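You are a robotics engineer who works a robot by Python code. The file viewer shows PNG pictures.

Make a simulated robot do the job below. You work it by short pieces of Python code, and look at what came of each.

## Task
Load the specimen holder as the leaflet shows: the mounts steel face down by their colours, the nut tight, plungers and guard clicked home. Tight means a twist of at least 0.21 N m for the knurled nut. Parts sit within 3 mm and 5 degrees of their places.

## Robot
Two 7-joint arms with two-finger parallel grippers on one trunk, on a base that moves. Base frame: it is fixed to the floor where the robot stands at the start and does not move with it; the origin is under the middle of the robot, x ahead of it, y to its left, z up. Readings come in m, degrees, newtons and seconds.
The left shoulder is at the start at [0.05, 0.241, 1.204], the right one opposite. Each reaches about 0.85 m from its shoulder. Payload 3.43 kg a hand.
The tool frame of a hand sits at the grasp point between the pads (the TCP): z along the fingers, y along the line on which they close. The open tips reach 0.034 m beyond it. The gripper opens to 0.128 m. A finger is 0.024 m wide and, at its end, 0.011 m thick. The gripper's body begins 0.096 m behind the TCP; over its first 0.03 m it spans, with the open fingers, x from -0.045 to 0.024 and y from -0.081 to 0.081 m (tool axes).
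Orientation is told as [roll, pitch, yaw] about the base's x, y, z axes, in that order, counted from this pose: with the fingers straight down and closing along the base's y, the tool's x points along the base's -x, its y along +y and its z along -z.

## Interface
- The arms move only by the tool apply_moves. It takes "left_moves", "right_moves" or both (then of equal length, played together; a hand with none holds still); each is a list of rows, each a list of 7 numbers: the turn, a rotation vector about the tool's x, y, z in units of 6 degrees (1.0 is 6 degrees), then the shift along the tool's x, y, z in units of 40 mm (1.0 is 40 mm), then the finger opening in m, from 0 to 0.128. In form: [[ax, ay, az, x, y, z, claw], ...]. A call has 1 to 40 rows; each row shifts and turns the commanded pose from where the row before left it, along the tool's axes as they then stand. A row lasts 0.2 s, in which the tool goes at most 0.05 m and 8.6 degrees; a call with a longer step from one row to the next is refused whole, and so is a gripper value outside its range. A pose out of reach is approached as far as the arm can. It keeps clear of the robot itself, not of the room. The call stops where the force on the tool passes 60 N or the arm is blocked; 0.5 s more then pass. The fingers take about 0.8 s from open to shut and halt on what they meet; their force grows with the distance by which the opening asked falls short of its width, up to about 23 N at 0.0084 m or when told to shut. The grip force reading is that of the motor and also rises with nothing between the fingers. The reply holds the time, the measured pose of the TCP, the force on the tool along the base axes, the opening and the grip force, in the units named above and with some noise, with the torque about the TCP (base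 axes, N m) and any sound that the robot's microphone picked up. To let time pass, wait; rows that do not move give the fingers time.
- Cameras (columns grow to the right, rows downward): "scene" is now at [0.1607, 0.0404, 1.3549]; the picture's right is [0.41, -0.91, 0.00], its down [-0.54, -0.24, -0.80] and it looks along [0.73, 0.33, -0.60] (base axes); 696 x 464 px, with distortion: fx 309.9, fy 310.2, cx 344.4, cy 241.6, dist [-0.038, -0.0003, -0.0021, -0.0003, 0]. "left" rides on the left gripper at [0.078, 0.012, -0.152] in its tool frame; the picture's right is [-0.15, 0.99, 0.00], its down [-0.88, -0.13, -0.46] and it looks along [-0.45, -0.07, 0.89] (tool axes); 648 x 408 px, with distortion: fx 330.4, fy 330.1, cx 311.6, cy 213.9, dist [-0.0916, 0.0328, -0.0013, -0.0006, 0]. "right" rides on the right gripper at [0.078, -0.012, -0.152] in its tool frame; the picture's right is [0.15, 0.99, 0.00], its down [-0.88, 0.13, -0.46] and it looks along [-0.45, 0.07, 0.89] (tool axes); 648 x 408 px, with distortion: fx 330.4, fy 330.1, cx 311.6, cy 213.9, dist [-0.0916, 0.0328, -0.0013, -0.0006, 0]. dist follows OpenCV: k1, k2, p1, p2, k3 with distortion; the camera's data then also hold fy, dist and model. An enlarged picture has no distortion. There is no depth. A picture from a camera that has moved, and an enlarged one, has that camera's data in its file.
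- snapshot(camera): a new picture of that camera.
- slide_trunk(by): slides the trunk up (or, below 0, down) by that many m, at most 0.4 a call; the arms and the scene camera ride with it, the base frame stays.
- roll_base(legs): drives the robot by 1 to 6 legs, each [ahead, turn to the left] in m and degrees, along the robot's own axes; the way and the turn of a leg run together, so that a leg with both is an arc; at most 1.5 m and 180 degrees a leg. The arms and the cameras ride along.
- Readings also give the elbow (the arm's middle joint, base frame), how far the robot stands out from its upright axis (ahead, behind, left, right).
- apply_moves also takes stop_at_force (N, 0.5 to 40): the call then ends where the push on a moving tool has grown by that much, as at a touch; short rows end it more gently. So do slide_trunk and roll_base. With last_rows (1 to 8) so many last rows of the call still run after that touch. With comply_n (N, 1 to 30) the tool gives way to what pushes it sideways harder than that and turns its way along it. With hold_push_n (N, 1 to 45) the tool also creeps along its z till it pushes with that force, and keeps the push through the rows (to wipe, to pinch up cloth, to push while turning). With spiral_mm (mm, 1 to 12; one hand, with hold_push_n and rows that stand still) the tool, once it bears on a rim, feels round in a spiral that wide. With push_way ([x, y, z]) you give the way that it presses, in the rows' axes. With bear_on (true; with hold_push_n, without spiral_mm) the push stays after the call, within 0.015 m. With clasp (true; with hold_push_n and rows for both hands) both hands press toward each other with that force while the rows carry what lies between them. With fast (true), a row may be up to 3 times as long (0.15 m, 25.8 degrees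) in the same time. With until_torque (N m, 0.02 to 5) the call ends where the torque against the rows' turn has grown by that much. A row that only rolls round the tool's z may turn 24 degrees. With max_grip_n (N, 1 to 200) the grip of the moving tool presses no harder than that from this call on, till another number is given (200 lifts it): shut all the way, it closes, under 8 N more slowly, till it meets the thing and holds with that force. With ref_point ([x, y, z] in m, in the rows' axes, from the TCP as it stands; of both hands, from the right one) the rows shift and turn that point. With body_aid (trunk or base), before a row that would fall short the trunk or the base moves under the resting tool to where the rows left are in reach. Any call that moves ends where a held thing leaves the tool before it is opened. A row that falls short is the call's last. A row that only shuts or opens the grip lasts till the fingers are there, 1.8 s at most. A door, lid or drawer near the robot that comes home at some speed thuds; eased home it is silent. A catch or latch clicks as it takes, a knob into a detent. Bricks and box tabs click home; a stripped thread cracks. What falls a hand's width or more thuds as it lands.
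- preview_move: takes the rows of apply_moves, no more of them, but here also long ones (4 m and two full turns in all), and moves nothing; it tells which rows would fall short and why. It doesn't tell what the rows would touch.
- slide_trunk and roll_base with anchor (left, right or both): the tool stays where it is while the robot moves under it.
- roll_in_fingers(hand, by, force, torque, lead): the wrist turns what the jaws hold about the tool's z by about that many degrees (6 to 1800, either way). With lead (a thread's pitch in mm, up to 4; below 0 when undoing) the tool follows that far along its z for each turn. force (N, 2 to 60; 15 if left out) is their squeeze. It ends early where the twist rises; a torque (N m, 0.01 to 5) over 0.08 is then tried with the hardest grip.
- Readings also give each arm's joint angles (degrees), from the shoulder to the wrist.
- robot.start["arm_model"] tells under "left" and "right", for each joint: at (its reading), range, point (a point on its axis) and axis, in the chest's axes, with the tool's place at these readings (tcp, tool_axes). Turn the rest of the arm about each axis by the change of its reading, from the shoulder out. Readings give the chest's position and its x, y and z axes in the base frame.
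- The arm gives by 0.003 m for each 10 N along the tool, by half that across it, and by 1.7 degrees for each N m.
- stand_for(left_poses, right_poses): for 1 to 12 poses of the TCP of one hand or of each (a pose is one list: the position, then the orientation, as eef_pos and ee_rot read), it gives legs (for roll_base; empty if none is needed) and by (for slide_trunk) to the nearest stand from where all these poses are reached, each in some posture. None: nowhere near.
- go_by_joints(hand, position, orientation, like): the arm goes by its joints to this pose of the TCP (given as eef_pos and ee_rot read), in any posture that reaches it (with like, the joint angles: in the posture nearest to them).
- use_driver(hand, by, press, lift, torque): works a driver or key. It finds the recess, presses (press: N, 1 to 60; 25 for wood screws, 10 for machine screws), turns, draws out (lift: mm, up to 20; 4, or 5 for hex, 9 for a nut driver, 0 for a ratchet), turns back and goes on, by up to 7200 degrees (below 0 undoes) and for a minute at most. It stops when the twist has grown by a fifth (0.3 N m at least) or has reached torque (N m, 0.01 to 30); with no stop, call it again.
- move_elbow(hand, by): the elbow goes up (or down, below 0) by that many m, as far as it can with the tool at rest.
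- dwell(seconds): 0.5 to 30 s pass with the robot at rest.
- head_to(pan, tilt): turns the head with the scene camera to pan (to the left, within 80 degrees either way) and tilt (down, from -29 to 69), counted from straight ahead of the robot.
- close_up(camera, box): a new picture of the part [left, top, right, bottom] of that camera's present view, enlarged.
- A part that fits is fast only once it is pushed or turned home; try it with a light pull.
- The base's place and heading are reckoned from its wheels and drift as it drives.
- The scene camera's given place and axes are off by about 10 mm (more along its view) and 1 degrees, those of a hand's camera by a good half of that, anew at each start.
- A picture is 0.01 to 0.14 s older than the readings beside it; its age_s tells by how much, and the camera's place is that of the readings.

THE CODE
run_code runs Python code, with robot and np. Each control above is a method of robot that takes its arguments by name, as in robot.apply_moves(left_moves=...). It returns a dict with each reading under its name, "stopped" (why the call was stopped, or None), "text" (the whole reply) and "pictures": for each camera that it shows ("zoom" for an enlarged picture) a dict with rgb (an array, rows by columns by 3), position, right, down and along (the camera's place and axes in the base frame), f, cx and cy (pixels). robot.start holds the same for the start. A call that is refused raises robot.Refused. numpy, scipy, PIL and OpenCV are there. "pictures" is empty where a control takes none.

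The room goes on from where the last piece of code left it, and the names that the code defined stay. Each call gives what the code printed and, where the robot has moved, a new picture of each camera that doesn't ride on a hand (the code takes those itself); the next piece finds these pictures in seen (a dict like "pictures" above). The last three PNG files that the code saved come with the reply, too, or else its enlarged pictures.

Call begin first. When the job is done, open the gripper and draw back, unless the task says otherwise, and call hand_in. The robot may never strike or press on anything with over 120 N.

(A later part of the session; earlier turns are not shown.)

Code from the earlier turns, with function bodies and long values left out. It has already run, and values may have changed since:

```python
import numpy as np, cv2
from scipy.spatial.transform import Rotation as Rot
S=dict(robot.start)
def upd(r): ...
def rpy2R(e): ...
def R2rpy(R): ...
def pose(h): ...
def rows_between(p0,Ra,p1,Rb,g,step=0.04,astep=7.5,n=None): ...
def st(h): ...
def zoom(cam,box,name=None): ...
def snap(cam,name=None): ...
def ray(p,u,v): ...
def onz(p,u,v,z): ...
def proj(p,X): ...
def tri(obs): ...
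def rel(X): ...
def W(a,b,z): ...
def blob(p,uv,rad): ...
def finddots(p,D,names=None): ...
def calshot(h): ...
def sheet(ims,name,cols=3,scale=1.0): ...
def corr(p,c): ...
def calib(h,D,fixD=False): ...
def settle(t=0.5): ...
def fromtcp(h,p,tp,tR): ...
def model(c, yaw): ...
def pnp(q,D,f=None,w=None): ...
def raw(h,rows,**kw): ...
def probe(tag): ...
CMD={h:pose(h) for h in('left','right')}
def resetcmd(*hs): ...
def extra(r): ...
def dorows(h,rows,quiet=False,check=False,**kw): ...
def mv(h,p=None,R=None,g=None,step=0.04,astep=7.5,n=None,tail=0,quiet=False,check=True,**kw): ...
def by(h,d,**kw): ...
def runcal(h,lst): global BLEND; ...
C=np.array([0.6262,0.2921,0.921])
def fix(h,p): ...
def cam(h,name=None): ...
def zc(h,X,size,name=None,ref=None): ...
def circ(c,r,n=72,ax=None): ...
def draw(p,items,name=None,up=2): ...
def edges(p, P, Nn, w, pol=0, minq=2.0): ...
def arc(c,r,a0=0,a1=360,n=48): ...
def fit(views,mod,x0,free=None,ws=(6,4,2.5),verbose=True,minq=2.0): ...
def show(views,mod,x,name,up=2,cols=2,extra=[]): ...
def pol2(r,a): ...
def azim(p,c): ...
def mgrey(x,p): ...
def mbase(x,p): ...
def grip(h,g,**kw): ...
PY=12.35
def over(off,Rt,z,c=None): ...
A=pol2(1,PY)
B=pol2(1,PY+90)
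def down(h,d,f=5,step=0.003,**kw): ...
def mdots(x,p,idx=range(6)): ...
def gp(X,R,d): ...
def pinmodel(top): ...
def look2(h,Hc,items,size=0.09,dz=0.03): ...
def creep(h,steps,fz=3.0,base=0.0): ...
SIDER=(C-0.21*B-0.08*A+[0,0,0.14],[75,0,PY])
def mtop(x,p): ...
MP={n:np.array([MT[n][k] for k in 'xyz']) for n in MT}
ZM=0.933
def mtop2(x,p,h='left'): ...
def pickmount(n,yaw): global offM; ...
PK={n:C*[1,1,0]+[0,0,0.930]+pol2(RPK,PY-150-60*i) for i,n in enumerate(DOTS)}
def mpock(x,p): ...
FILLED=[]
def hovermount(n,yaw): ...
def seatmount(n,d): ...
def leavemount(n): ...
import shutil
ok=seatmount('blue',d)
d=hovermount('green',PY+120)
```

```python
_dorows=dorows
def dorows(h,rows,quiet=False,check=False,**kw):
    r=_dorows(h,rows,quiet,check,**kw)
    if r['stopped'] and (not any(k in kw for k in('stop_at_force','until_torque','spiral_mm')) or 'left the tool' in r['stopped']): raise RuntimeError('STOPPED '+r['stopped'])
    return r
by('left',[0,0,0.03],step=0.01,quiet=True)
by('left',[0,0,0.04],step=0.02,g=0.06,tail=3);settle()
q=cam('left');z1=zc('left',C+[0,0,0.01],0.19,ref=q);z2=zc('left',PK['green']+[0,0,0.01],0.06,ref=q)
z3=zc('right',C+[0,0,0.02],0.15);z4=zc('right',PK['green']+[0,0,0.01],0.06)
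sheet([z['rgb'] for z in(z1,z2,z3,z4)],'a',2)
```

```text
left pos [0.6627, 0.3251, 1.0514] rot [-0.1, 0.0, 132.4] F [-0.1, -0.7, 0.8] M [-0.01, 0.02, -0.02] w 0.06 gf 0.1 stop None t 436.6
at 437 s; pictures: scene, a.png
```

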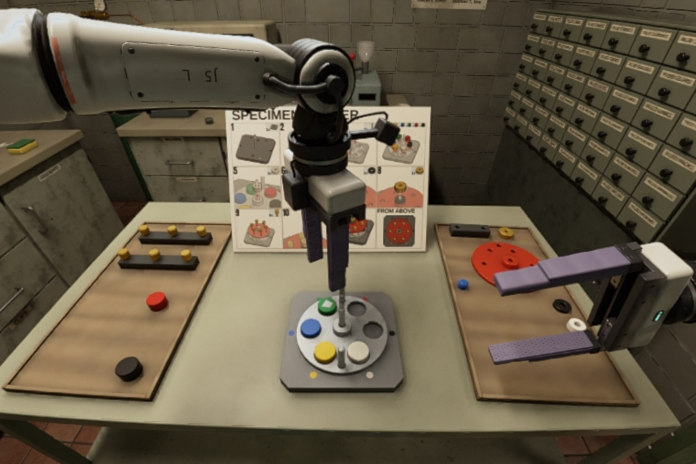

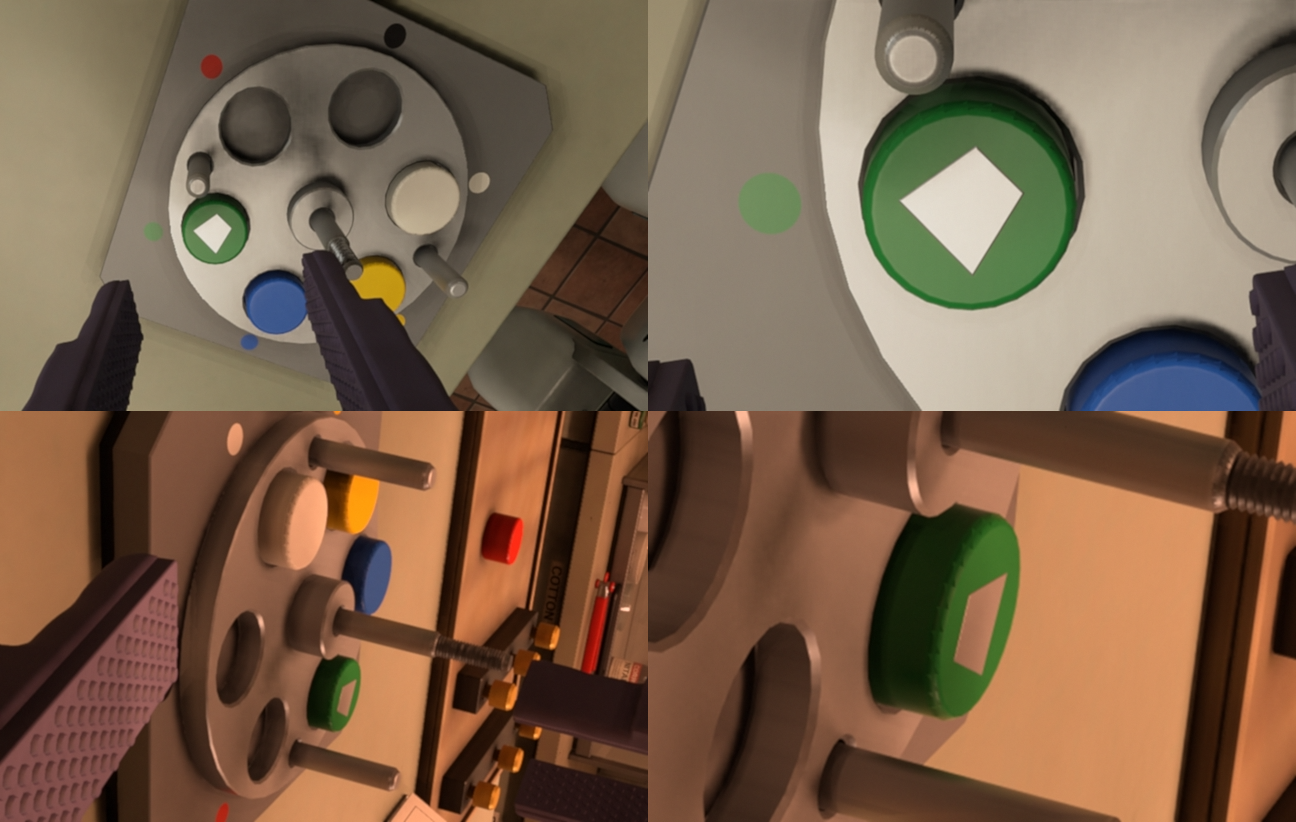

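```python
def mtilt(x,p):
    c=np.array([x['x'],x['y'],x['z']]);Rr=Rot.from_euler('xy',[x['yawx'],x['yawy']],degrees=True).as_matrix()
    P,N=arc([0,0,0],x['r'],n=60);return [(c+P@Rr.T,N,0)]
X,e=tri([(z2,969-648,209),(z4,977-648,616-411)]);print(X,e)
for a,b in [((976,147),(985,588)),((1023,193),(1007,573)),((973,274),(979,675)),((901,201),(955,662))]: pass
cs=[(976,147),(1023,193),(973,274),(901,201)];ds=[(969,592),(1007,573),(979,675),(955,662)]
for k in range(4):
    T=[tri([(z2,cs[i][0]-648,cs[i][1]),(z4,ds[(i+k)%4][0]-648,ds[(i+k)%4][1]-411)]) for i in range(4)]
    print(k,[t[0].round(4).tolist() for t in T],[round(t[1][0]*1e3,1) for t in T])
print(PK['green'])
```

```text
[0.66301732 0.32602216 0.94039428] [0.00013632338998558196, 0.00013632338998570837]
0 [[0.6627, 0.3197, 0.9392], [0.6562, 0.3195, 0.9452], [0.665, 0.3295, 0.9442], [0.6719, 0.3315, 0.9365]] [4.8, 2.7, 7.7, 0.3]
1 [[0.661, 0.3196, 0.9437], [0.6638, 0.3159, 0.9476], [0.6643, 0.3307, 0.9398], [0.6667, 0.3341, 0.9341]] [7.3, 4.8, 7.8, 4.8]
2 [[0.6685, 0.3164, 0.9457], [0.663, 0.3168, 0.9434], [0.659, 0.3338, 0.937], [0.6649, 0.3338, 0.9388]] [0.2, 4.8, 2.8, 7.5]
3 [[0.6678, 0.3173, 0.9414], [0.6579, 0.3194, 0.9409], [0.6573, 0.3338, 0.9413], [0.6726, 0.3302, 0.9409]] [0.2, 0.1, 0.1, 0.3]
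[0.66293046 0.32558079 0.93      ]
at 437 s; pictures: none, as the robot has not moved
```

```python
R=rpy2R([0,0,PY+120]);X=np.array([0.6632,0.3258,0.941])
mv('left',[X[0],X[1],1.03],R,g=0.040,quiet=True,tail=2)
mv('left',[X[0],X[1],0.972],R,step=0.01,quiet=True,stop_at_force=4);assert not S['stopped']
creep('left',[0.004,0.001,0.001,0.001,0.001,0.001],fz=1.8)
by('left',[0,0,0.0012],quiet=True)
grip('left',0.0,max_grip_n=12);settle();st('left')
zt=CMD['left'][0][2]
by('left',[0,0,0.015],step=0.003,tail=2)
z2=zc('left',PK['green']+[0,0,0.02],0.06);z4=zc('right',PK['green']+[0,0,0.02],0.06)
sheet([z['rgb'] for z in(z2,z4)],'a',2)
```

```text
[0.6632 0.3258 0.9676] 0.9658 F(A,B,z) [-0.1 -0.6  0.8] [0.01, 0.03, -0.01] 0.0398
[0.6632 0.3259 0.9666] 0.9663 F(A,B,z) [ 0.  -0.3 -0.5] [-0.02, 0.0, 0.01] 0.0398
[0.663  0.3258 0.9656] 0.9658 F(A,B,z) [0.5 0.6 0. ] [0.01, 0.02, -0.04] 0.0398
[0.663  0.3259 0.9645] 0.9641 F(A,B,z) [ 1.4 -0.7  1.4] [-0.04, 0.01, 0.01] 0.0397
[0.663  0.3259 0.9636] 0.964 F(A,B,z) [0.3 0.3 2.6] [-0.04, 0.02, -0.03] 0.0397
left pos [0.6628, 0.3265, 0.9642] rot [0.0, 0.0, 132.4] F [-0.3, -0.2, -1.1] M [0.01, 0.01, -0.03] w 0.0308 gf 10.4 stop None t 447.1
left pos [0.6628, 0.3265, 0.9642] rot [0.0, 0.0, 132.4] F [-0.4, -0.4, 0.2] M [-0.01, -0.01, 0.02] w 0.0308 gf 10.2 stop None t 447.6
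left pos [0.6637, 0.3256, 0.9792] rot [0.0, 0.0, 132.4] F [-0.2, -0.5, -0.7] M [-0.02, 0.0, -0.02] w 0.0308 gf 10.8 stop None t 449.3
at 449 s; pictures: scene, a.png
```

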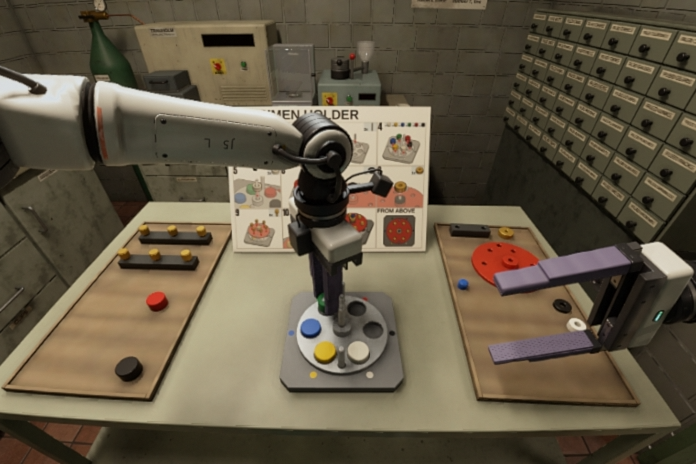

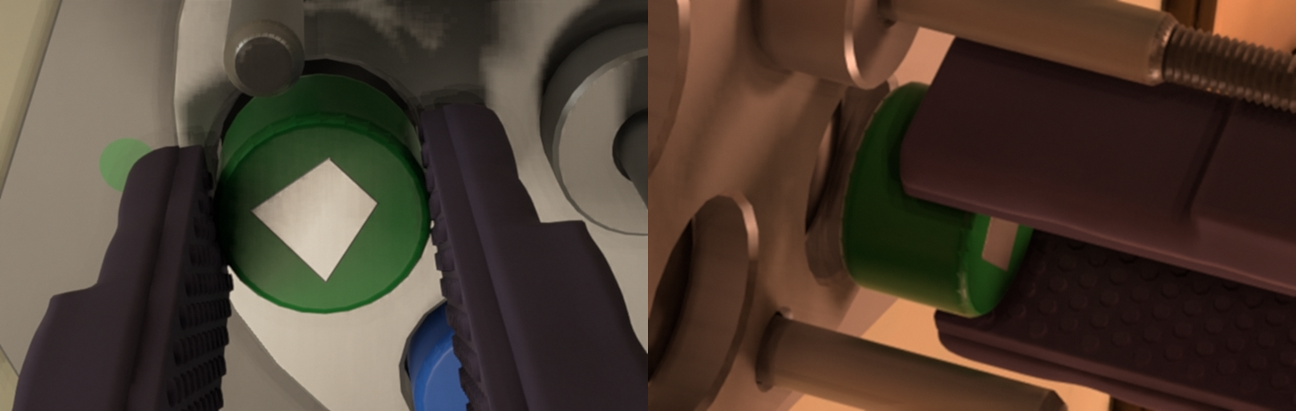

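```python
by('left',pol2(0.05,PY+30),step=0.01,quiet=True)
SP=C+0.05*A+0.165*B
mv('left',[SP[0],SP[1],CMD['left'][0][2]],step=0.012,quiet=True)
mv('left',[SP[0],SP[1],zt-0.012],step=0.005,quiet=True,stop_at_force=3);st('left')
creep('left',[0.002]*8,fz=2.0)
```

```text
left pos [0.6391, 0.4638, 0.952] rot [0.0, -0.1, 132.4] F [-0.6, 0.6, 1.0] M [0.0, -0.02, 0.03] w 0.0308 gf 10.5 stop None t 455.0
[0.6397 0.464  0.9507] 0.9508 F(A,B,z) [ 0.4 -0.2 -1.3] [-0.01, 0.0, 0.04] 0.0308
[0.6397 0.464  0.9488] 0.95 F(A,B,z) [-0.6 -0.4  0. ] [-0.01, 0.05, 0.02] 0.0308
[0.6397 0.464  0.9468] 0.9498 F(A,B,z) [-0.4  0.6  4.1] [0.02, 0.03, -0.01] 0.0308
at 458 s; pictures: scene
```

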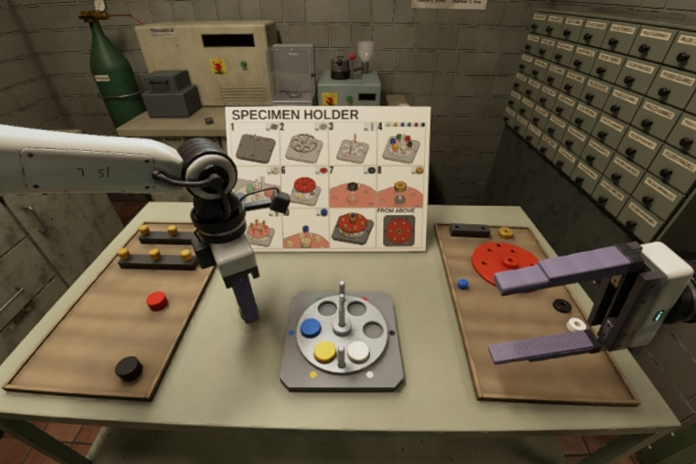

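```python
by('left',[0,0,0.0012],quiet=True)
grip('left',0.046,quiet=True)
mv('left',CMD['left'][0]+[0,0,0.002],[0,0,PY],quiet=True);settle()
X=np.r_[CMD['left'][0][:2],0.9243]
z=zc('left',X,0.06);x=fit([z],mtop2,dict(x=X[0],y=X[1],z=X[2],r=0.015),free=['x','y','r'],ws=(10,5,3))
mv('left',[x['x'],x['y'],0.9415],step=0.003,quiet=True,stop_at_force=3);assert not S['stopped']
grip('left',0.0,max_grip_n=15);settle();st('left')
offM=CMD['left'][1].T@(np.array([x['x'],x['y'],0.9243])-CMD['left'][0]);print(offM)
z2=zc('left',X,0.06);sheet([draw(z,[m[0] for m in mtop2(x,z)],up=1),z2['rgb']],'a',2)
HO=C-0.02*A+[0,0,0.225]
RL=rpy2R([-90,0,PY]);RR=rpy2R([90,0,PY])@Rot.from_euler('z',90,degrees=True).as_matrix()
print(RR.T@A,RR.T@B,RR.T@[0,0,1],R2rpy(RR))
print(robot.preview_move(right_moves=rows_between(*CMD['right'],HO-0.1*B,RR,0.06)+rows_between(HO-0.1*B,RR,HO-0.03*B,RR,0.06))['text'])
print(robot.preview_move(left_moves=rows_between(*CMD['left'],HO+0.03*B,RL,0.0))['text'])
```

```text
{'x': 0.6409, 'y': 0.463, 'z': 0.9243, 'r': 0.016} med 0.31 n 60
left pos [0.6398, 0.463, 0.9411] rot [-0.3, 0.1, 12.4] F [-0.1, -0.1, -0.8] M [0.01, -0.01, 0.02] w 0.0308 gf 13.7 stop None t 466.6
left pos [0.6398, 0.463, 0.9411] rot [-0.3, 0.1, 12.4] F [0.0, -1.1, 0.4] M [-0.01, 0.04, -0.01] w 0.0308 gf 13.1 stop None t 467.1
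[-0.00007761 -0.00000786  0.01719999]
solution.py:74: UserWarning: Gimbal lock detected. Setting third angle to zero since it is not possible to uniquely determine all angles.
[-0.  1.  0.] [0. 0. 1.] [ 1.  0. -0.] [77.65 90.    0.  ]
every row is in reach
every row is in reach
at 467 s; pictures: scene, a.png
```

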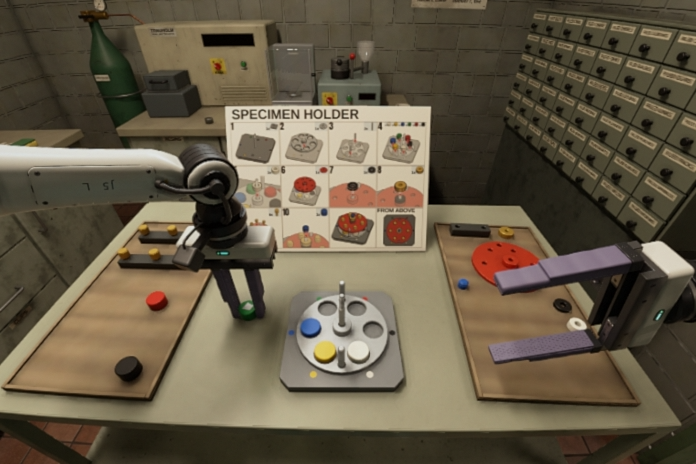

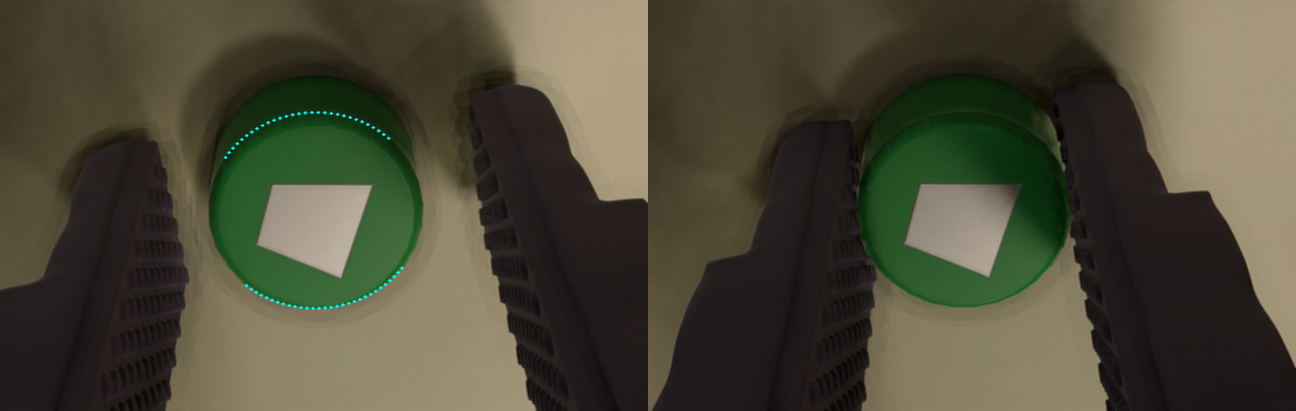

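```python
import warnings;warnings.filterwarnings('ignore')
HO=C-0.03*A+[0,0,0.24]
mv('right',HO-0.17*B+[0,0,-0.02],[80,0,PY],g=0.056,quiet=True,step=0.025);print(rel(S['right_elbow']))
mv('right',HO-0.10*B,RR,quiet=True,step=0.025);print(rel(S['right_elbow']),S['right_joint angles'])
by('left',[0,0,0.06],step=0.01,quiet=True)
by('left',[0,0,0.10],step=0.015,quiet=True)
mv('left',HO+0.12*B,[-45,0,PY],step=0.015,astep=3,quiet=True);print(rel(S['left_elbow']))
mv('left',HO+0.0372*B,RL,step=0.015,astep=3);print(rel(S['left_elbow']),S['left_joint angles'])
mv('right',HO-0.045*B,RR,step=0.015);settle()
Rr=CMD['left'][1];cM=CMD['left'][0]+Rr@(offM+[0,0,0.02]);cS=CMD['left'][0]+Rr@offM
items=[circ(cM-Rr[:,2]*0.0015,0.016,48,Rr),circ(cS+Rr[:,2]*0.0015,0.016,48,Rr)]
z1=zc('right',cM,0.08);z2=zc('left',cM,0.08)
sheet([draw(z1,items),draw(z2,items)],'a',1)
```

```text
[ 0.186 -0.441  1.008]
[ 0.184 -0.458  1.027] [32.6, 46.4, -20.2, 109.0, -46.4, 63.0, -58.4]
[0.217 0.502 1.258]
left pos [0.5889, 0.3232, 1.1613] rot [-89.9, 0.2, 12.0] F [0.5, -0.4, -0.1] M [0.0, 0.0, -0.03] w 0.0308 gf 13.9 stop None t 482.6
[0.217 0.498 1.142] [66.5, 58.9, -69.5, 113.0, -17.3, 38.3, -171.9]
right pos [0.6064, 0.2423, 1.1616] rot [110.4, 89.7, 32.7] F [0.0, 1.5, 0.0] M [0.01, -0.01, -0.01] w 0.056 gf 0.1 stop None t 483.8
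at 484 s; pictures: scene, a.png
```

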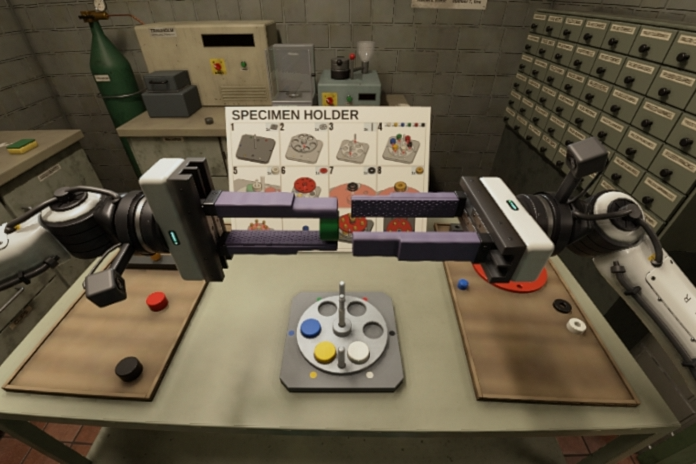

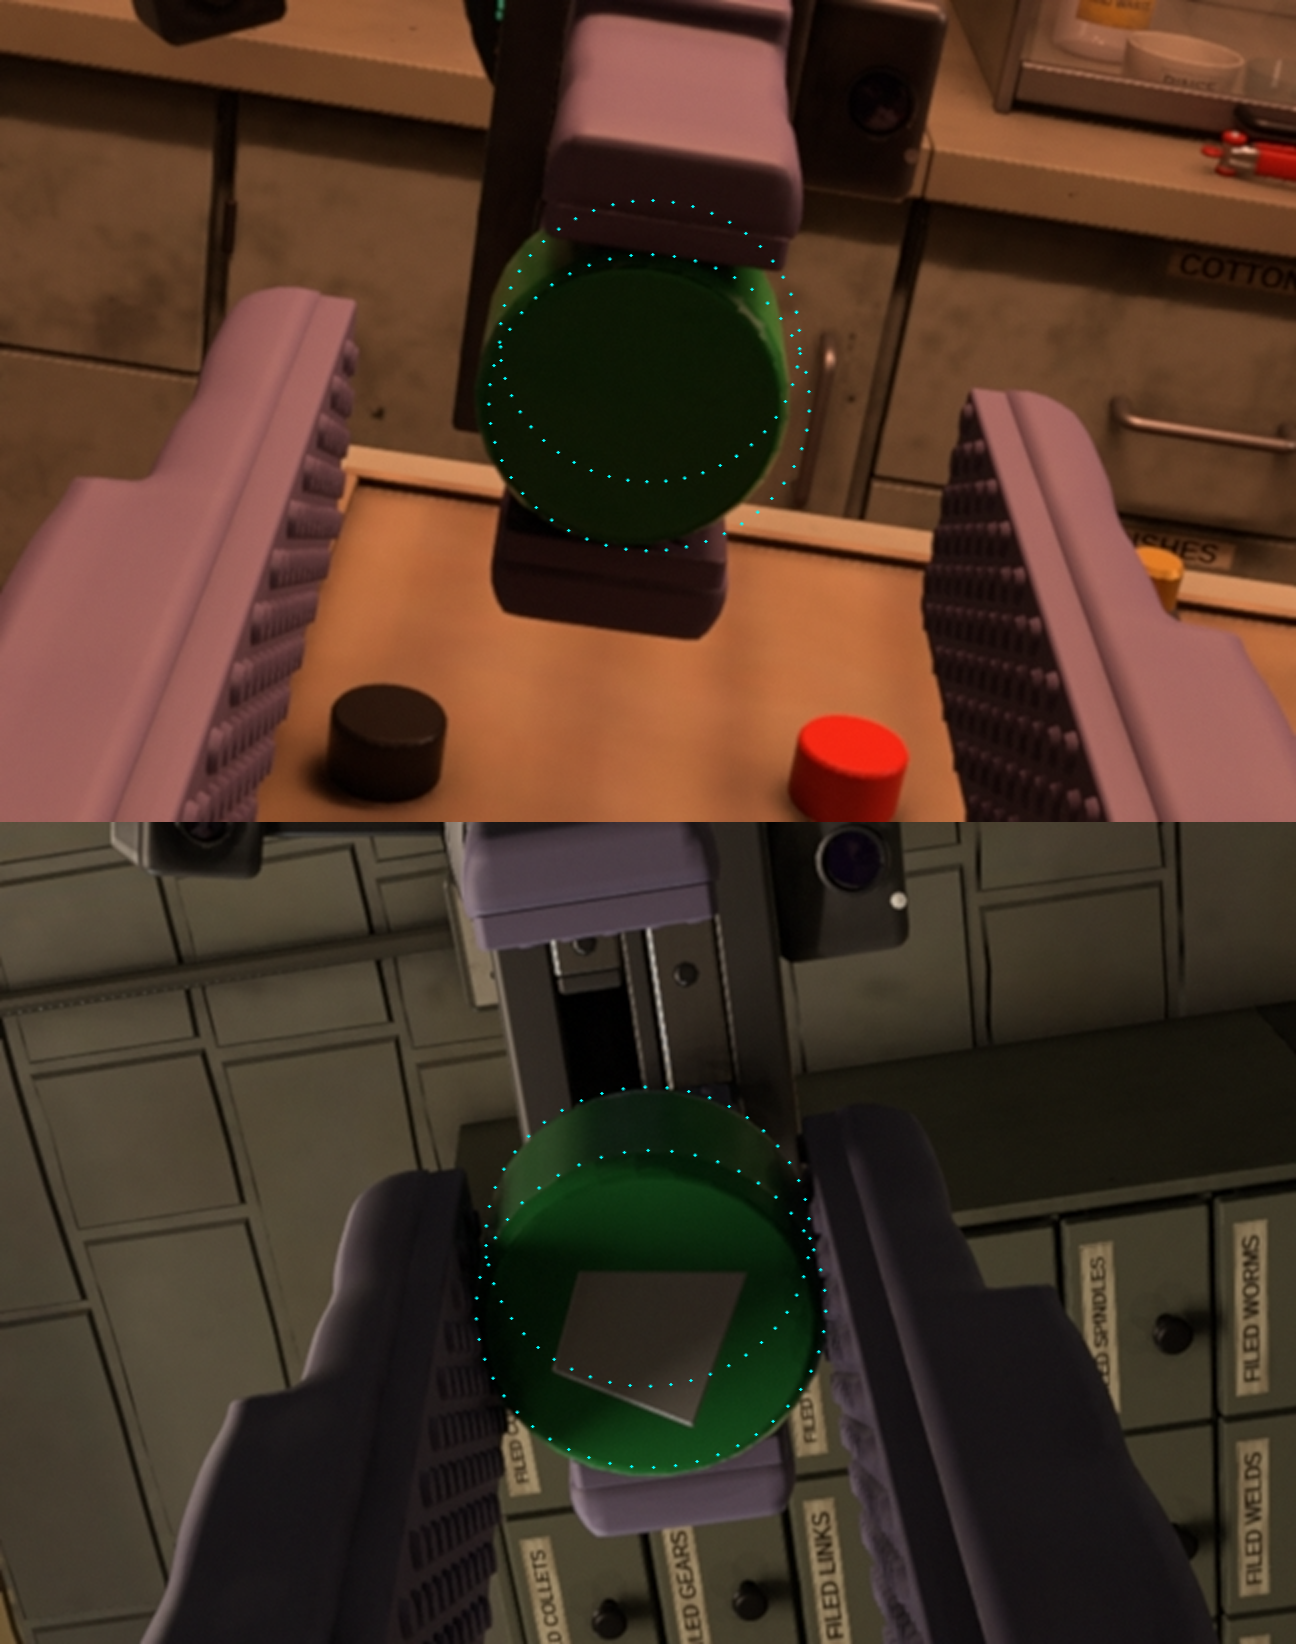

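```python
by('right',-0.0016*RR[:,1],quiet=True)
by('right',0.024*RR[:,2],step=0.004,stop_at_force=4);assert not S['stopped']
grip('right',0.0,max_grip_n=15);settle();st('right');st('left')
z1=zc('right',cM,0.08);z2=zc('left',cM,0.08);z3=zc('scene',cM,0.08)
sheet([z1['rgb'],z2['rgb'],z3['rgb']],'a',2)
```

```text
right pos [0.5998, 0.2657, 1.161] rot [115.4, 89.7, 37.6] F [0.2, 0.1, 0.5] M [0.01, 0.0, 0.01] w 0.056 gf 0.2 stop None t 486.6
right pos [0.6002, 0.2658, 1.161] rot [117.8, 89.8, 39.9] F [0.1, 0.1, -0.3] M [0.06, 0.0, 0.02] w 0.0306 gf 12.9 stop None t 488.2
right pos [0.6002, 0.2658, 1.161] rot [117.5, 89.6, 39.7] F [-0.5, 0.2, 0.6] M [0.01, 0.01, -0.03] w 0.0306 gf 13.4 stop None t 488.7
left pos [0.5889, 0.3234, 1.1612] rot [-89.8, 0.2, 12.0] F [0.2, 0.1, -0.6] M [0.0, 0.01, 0.01] w 0.0308 gf 13.6 stop None t 488.7
at 489 s; pictures: scene, a.png
```

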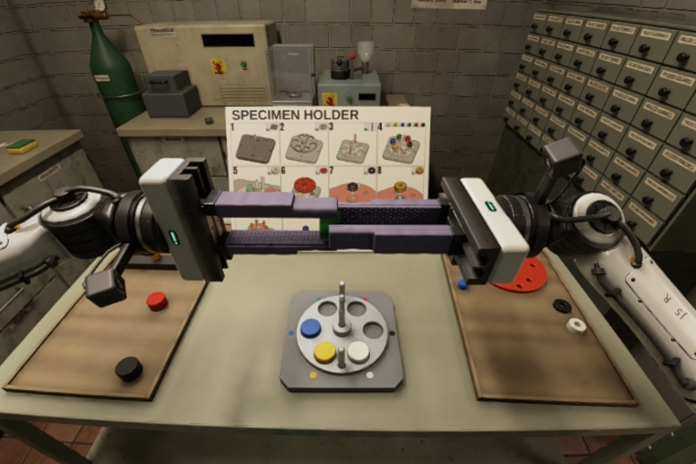

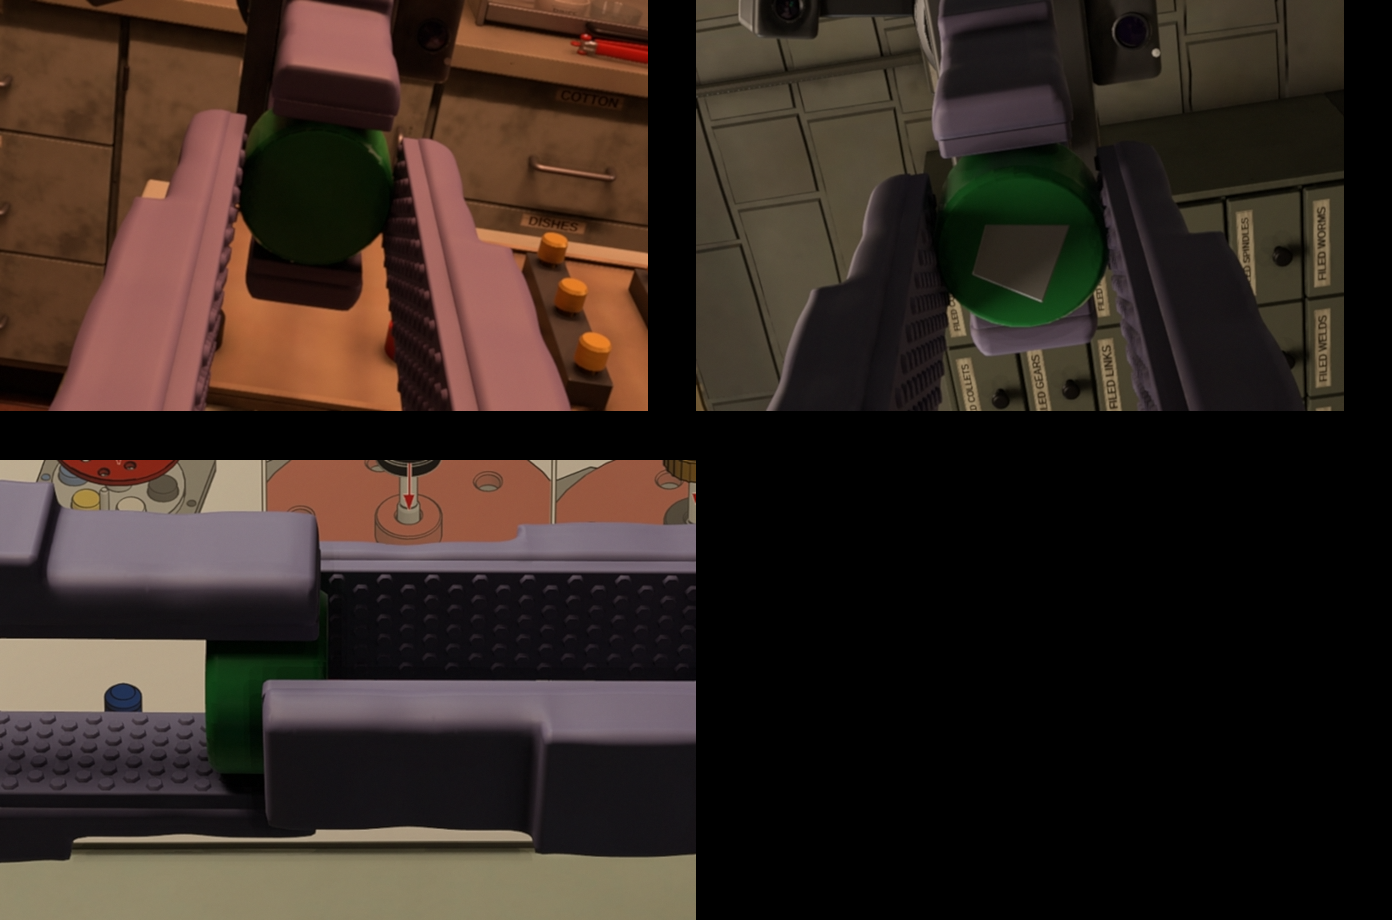

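```python
grip('right',0.04,quiet=True)
by('right',0.003*RR[:,2],step=0.003,quiet=True)
grip('right',0.0,max_grip_n=15);settle();st('right')
z3=zc('scene',cM,0.08)
grip('left',0.05,quiet=True)
by('left',0.05*B,step=0.01);settle();st('right')
z4=zc('scene',cM,0.08);z1=zc('right',cM,0.06)
sheet([z3['rgb'],z4['rgb'],z1['rgb']],'a',2)
```

```text
right pos [0.5991, 0.2669, 1.1594] rot [114.9, 89.7, 36.9] F [0.0, 0.7, 0.6] M [0.0, 0.01, 0.01] w 0.0309 gf 13.6 stop None t 491.7
right pos [0.5991, 0.2669, 1.1594] rot [114.9, 89.7, 36.9] F [-0.5, -0.7, 0.4] M [-0.01, -0.01, 0.0] w 0.0309 gf 13.9 stop None t 492.2
left pos [0.5779, 0.3697, 1.1613] rot [-89.8, 0.2, 12.0] F [-0.1, 1.4, 0.3] M [-0.03, -0.03, 0.02] w 0.0497 gf 0.1 stop None t 494.7
right pos [0.5991, 0.2671, 1.1596] rot [110.5, 89.8, 32.8] F [0.7, -0.1, 0.0] M [0.02, 0.01, 0.0] w 0.0309 gf 13.5 stop None t 495.2
at 495 s; pictures: scene, a.png
```

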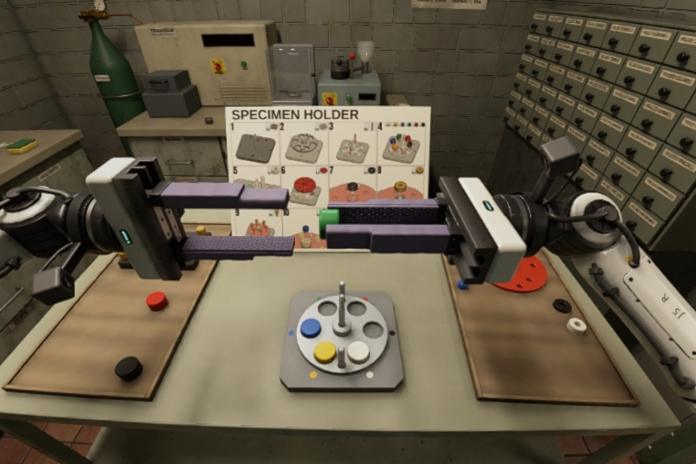

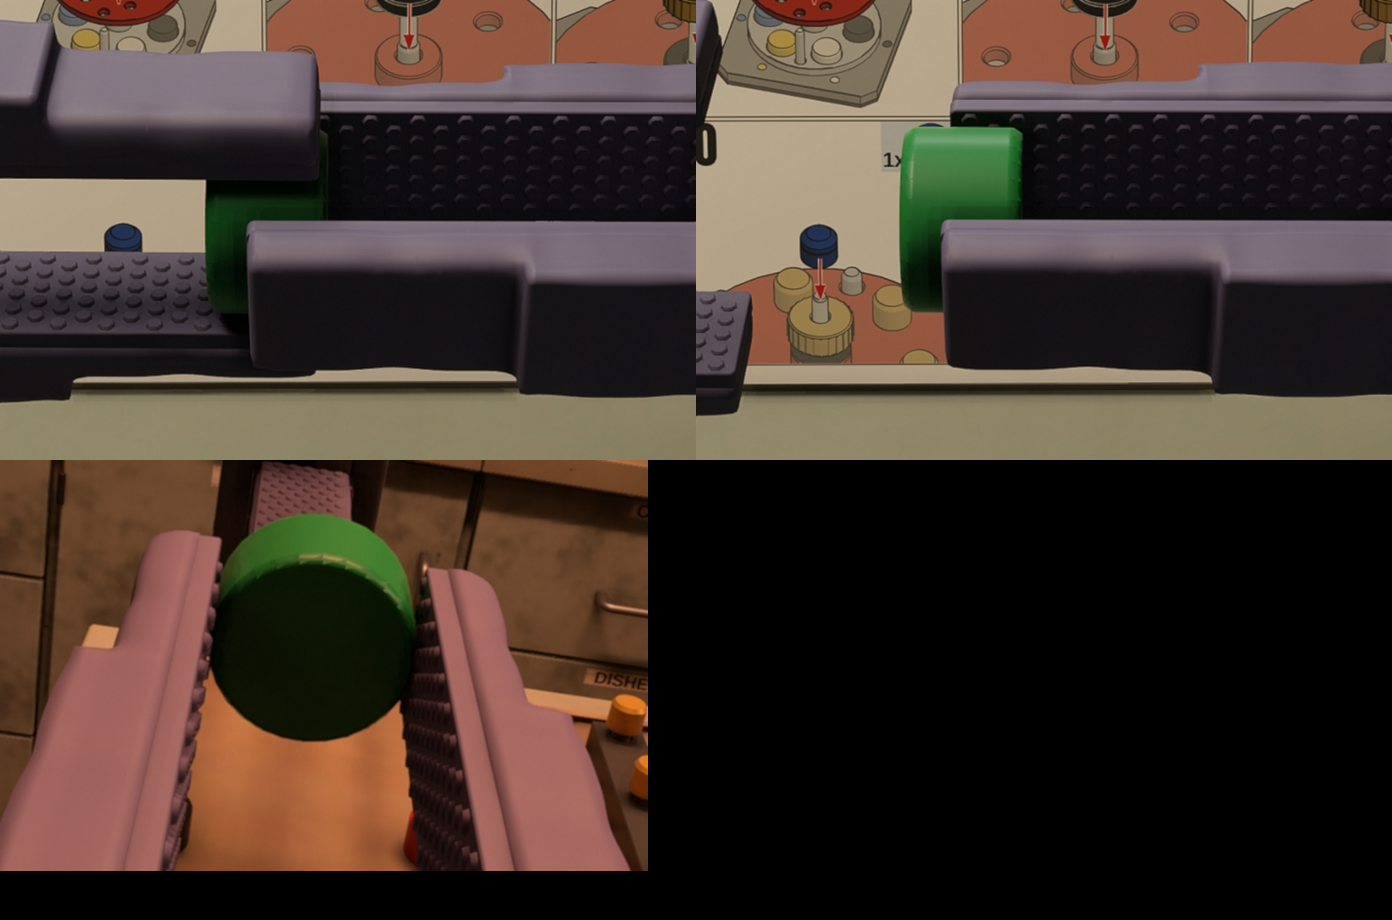

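```python
mv('left',C+0.22*B-0.08*A+[0,0,0.19],[-78,0,PY],g=0.128,quiet=True);print(rel(S['left_elbow']))
mv('left',C+0.23*B-0.08*A+[0,0,0.14],[-75,0,PY],quiet=True);print(rel(S['left_elbow']))
RG=rpy2R([0,0,PY-60])
mv('right',C-0.03*B+[0,0,0.2],RG,step=0.015,astep=3);print(rel(S['right_elbow']),S['right_joint angles']);settle()
X=CMD['right'][0]+[0,0,-0.0215]
z=zc('right',X,0.06);x=fit([z],lambda x,p:mtop2(x,p,'right'),dict(x=X[0],y=X[1],z=X[2],r=0.015),free=['x','y','r'],ws=(12,5,3))
offM=CMD['right'][1].T@(np.array([x['x'],x['y'],x['z']])-CMD['right'][0]);print(offM)
z2=zc('left',X-[0,0,0.01],0.06)
items=[circ(np.array([x['x'],x['y'],x['z']-k]),0.016,36) for k in(0.0015,0.0185)]
sheet([draw(z,[m[0] for m in mtop2(x,z,'right')],up=1),draw(z2,items,up=1)],'a',2)
```

```text
[0.081 0.547 1.152]
[0.075 0.537 1.118]
right pos [0.6337, 0.2625, 1.1215] rot [0.0, 0.0, -47.8] F [-0.4, -0.7, -0.4] M [0.0, 0.01, 0.01] w 0.0309 gf 13.3 stop None t 504.0
[ 0.346 -0.301  1.284] [104.0, 14.7, -80.9, 84.9, -77.4, 103.4, -47.8]
{'x': 0.6325, 'y': 0.2626, 'z': 1.0995, 'r': 0.015} med 0.38 n 56
[ 0.00001979 -0.00028792  0.0215    ]
at 504 s; pictures: scene, a.png
```

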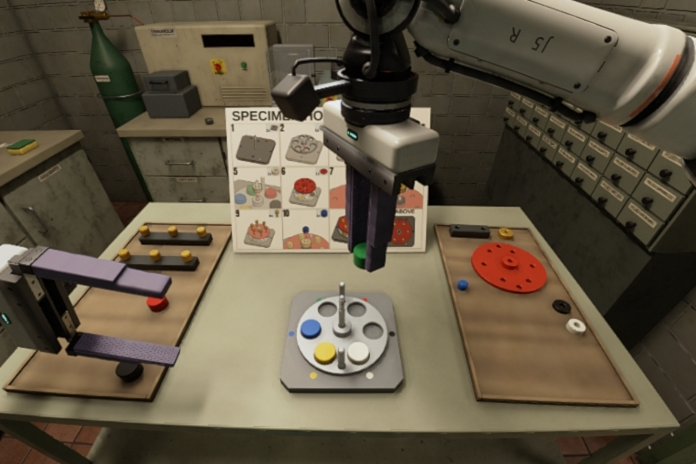

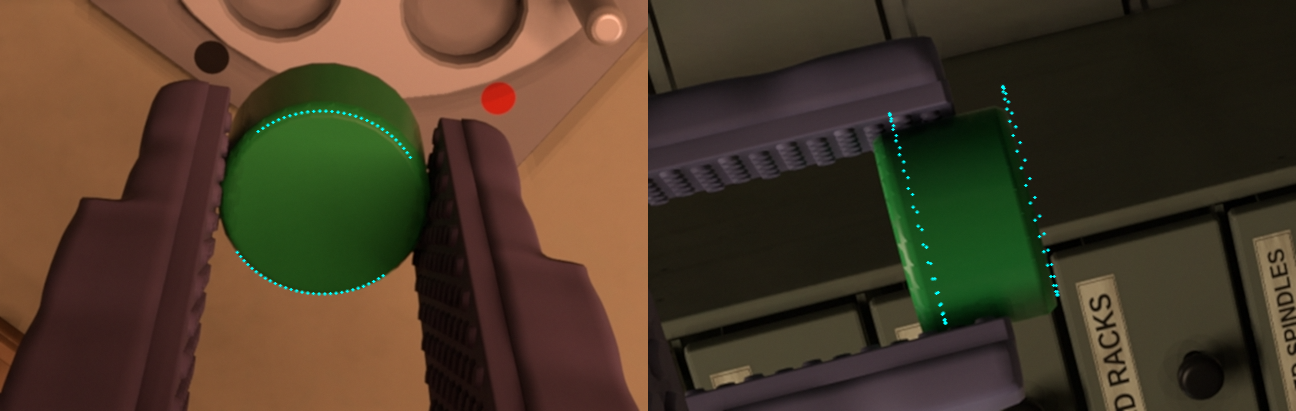

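```python
def hovermount(h,n,yaw):
    o='left' if h=='right' else 'right'
    R=rpy2R([0,0,yaw]);t=PK[n]
    mv(h,over(offM,R,1.045,t),R,quiet=True,step=0.018,astep=4)
    mv(h,over(offM,R,0.930+0.020+0.004,t),R,step=0.01,quiet=True,stop_at_force=5);assert not S['stopped'];settle();st(h)
    q=cam(h);z=zc(h,C+[0,0,0.01],0.19,ref=q)
    x=fit([z],mpock,dict(x=C[0],y=C[1],z=0.930,yaw=PY),free=['x','y'],ws=(5,2.5,1.5))
    top=CMD[h][0]+CMD[h][1]@offM
    d=np.array([x['x']-C[0],x['y']-C[1],0]);print('corr mm',(d*1e3).round(2))
    zs=zc(o,t+[0,0,0.01],0.06)
    items=[circ(t+d,0.017,48),circ(top-[0,0,0.019],0.0158,36),circ(top-[0,0,0.001],0.0158,36)]
    sheet([draw(z,[m[0] for m in mpock(x,z)],up=1),draw(zs,items,up=1),draw(zc(h,t+[0,0,0.01],0.06,ref=q),items,up=1)],'a',2)
    return d
d=hovermount('right','green',PY-60)
```

```text
right pos [0.6632, 0.3255, 0.9752] rot [0.2, 0.1, -47.8] F [-0.3, -0.5, -0.5] M [0.0, 0.02, -0.02] w 0.0309 gf 13.5 stop None t 510.4
{'x': 0.6272, 'y': 0.2915, 'z': 0.93, 'yaw': 12.35} med 0.26 n 108
corr mm [ 1.04 -0.58  0.  ]
at 510 s; pictures: scene, a.png
```

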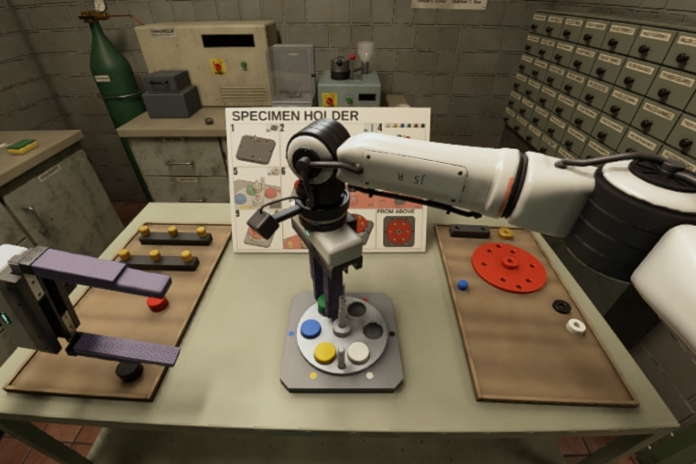

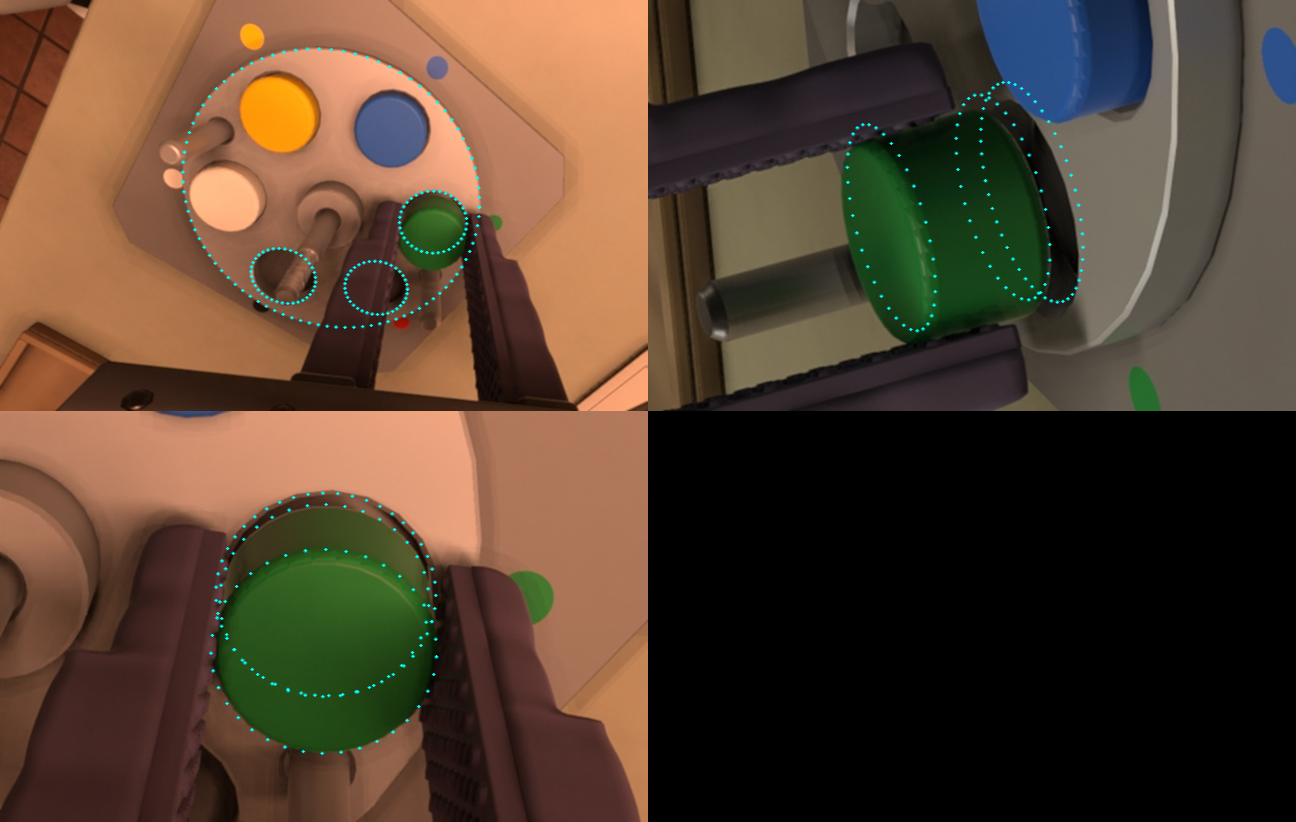

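```python
def seatmount(h,d):
    by(h,d,quiet=True)
    rem=CMD[h][0][2]-0.9645
    hit=creep(h,[0.003,0.002,0.002,rem-0.007],fz=2.5)
    print('tcp',CMD[h][0].round(4),hit)
    return CMD[h][0][2]<0.9655
def leavemount(h,n):
    by(h,[0,0,0.0005],quiet=True)
    grip(h,0.037,quiet=True);settle()
    by(h,[0,0,0.025],step=0.01,quiet=True)
    by(h,[0,0,0.085],step=0.03,quiet=True);FILLED.append(n)
ok=seatmount('right',d);assert ok
leavemount('right','green')
mv('right',C-0.22*B-0.06*A+[0,0,0.19],[0,0,PY],g=0.128,quiet=True)
z2=zc('left',C+[0,0,0.02],0.15,'a')
```

```text
[0.6641 0.325  0.9724] 0.9715 F(A,B,z) [-0.6  0.5 -0.9] [-0.04, -0.01, -0.01] 0.0309
[0.6641 0.325  0.9704] 0.9701 F(A,B,z) [ 0.  -0.4  0.4] [-0.02, -0.03, -0.02] 0.0309
[0.6641 0.3251 0.9684] 0.9685 F(A,B,z) [-2.9  0.4  0.6] [-0.02, 0.07, -0.02] 0.0309
[0.664  0.3251 0.9645] 0.9653 F(A,B,z) [-0.6 -0.2 -1.3] [0.01, 0.0, 0.03] 0.0309
tcp [0.664  0.3251 0.9645] False
at 522 s; pictures: scene, a.png
```

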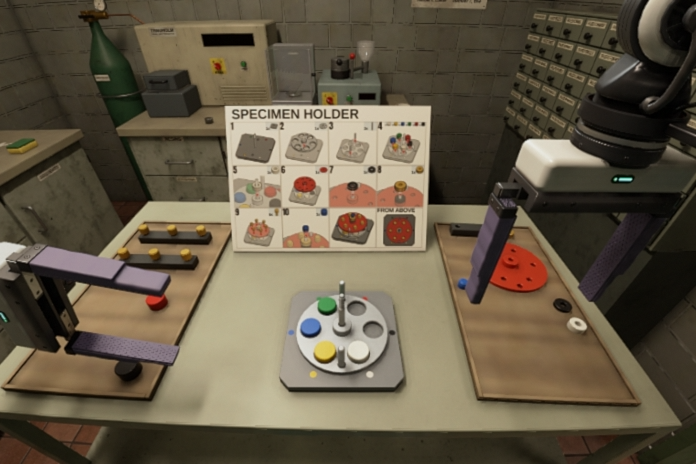

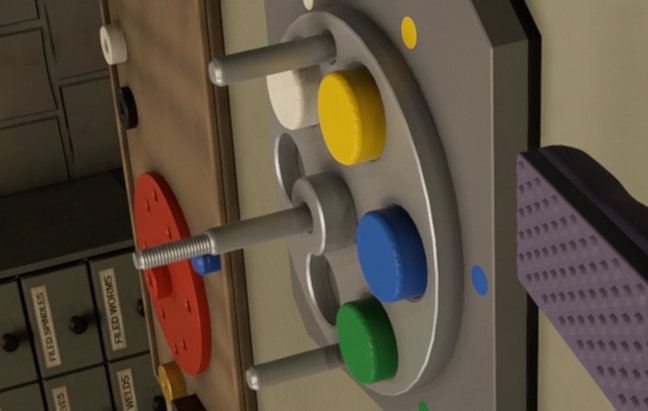

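```python
mv('right',C-0.24*B-0.08*A+[0,0,0.19],[40,0,PY],quiet=True)
mv('right',*SIDER,quiet=True);print(rel(S['right_elbow']))
mv('left',C+0.24*B-0.06*A+[0,0,0.19],[-35,0,PY],quiet=True);print(rel(S['left_elbow']))
mv('left',W(0.48,0.3,1.09),[0,0,PY+30],quiet=True);print(rel(S['left_elbow']))
def pickmount(n,yaw):
    global offM
    X=MP[n].copy();X[2]=ZM;R=rpy2R([0,0,yaw])
    mv('left',[X[0],X[1],1.03],R,g=0.046,quiet=True)
    mv('left',[X[0],X[1],ZM+0.034+0.006],R,step=0.02,quiet=True);settle()
    z=zc('left',X,0.06);x=fit([z],mtop2,dict(x=X[0],y=X[1],z=ZM,r=0.0151),free=['x','y','r'],ws=(12,5,3),minq=1.0)
    im=[draw(z,[m[0] for m in mtop2(x,z)],up=1)]
    assert np.hypot(x['x']-X[0],x['y']-X[1])<0.0035
    mv('left',[x['x'],x['y'],ZM+0.034-0.013],R,step=0.005,quiet=True,stop_at_force=4);assert not S['stopped']
    grip('left',0.0,max_grip_n=15,quiet=True);settle()
    tp=CMD['left'][0].copy()
    by('left',[0,0,0.02],step=0.007,tail=2)
    X2=np.array([x['x'],x['y'],ZM])+CMD['left'][0]-tp
    z=zc('left',X2,0.06);x=fit([z],mtop2,dict(x=X2[0],y=X2[1],z=X2[2],r=x['r']),free=['x','y'],ws=(8,4,3),minq=1.0)
    im.append(draw(z,[m[0] for m in mtop2(x,z)],up=1));sheet(im,'p',2)
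    offM=CMD['left'][1].T@(np.array([x['x'],x['y'],x['z']])-CMD['left'][0]);print('off mm',(offM*1e3).round(2))
    mv('left',CMD['left'][0]*[1,1,0]+[0,0,1.066],step=0.018,quiet=True)
pickmount('red',PY+60)
d=hovermount('left','red',PY+60)
```

```text
[ 0.103 -0.471  1.002]
[0.18  0.517 1.142]
[0.26  0.471 1.216]
{'x': 0.6183, 'y': 0.6292, 'z': 0.933, 'r': 0.0148} med 0.43 n 60
left pos [0.6163, 0.6292, 0.9744] rot [-0.2, 0.1, 72.3] F [1.1, 0.1, 0.1] M [0.0, 0.02, -0.02] w 0.0306 gf 13.3 stop None t 537.5
{'x': 0.6187, 'y': 0.6295, 'z': 0.953, 'r': 0.0148} med 0.53 n 51
off mm [-0.44 -0.39 20.97]
left pos [0.6726, 0.2747, 0.975] rot [0.0, -0.1, 72.2] F [-0.3, 0.3, 0.4] M [0.02, 0.02, 0.0] w 0.0306 gf 13.9 stop None t 548.3
{'x': 0.6266, 'y': 0.2931, 'z': 0.93, 'yaw': 12.35} med 0.58 n 78
corr mm [0.41 0.95 0.  ]
at 548 s; pictures: scene, p.png, a.png
```

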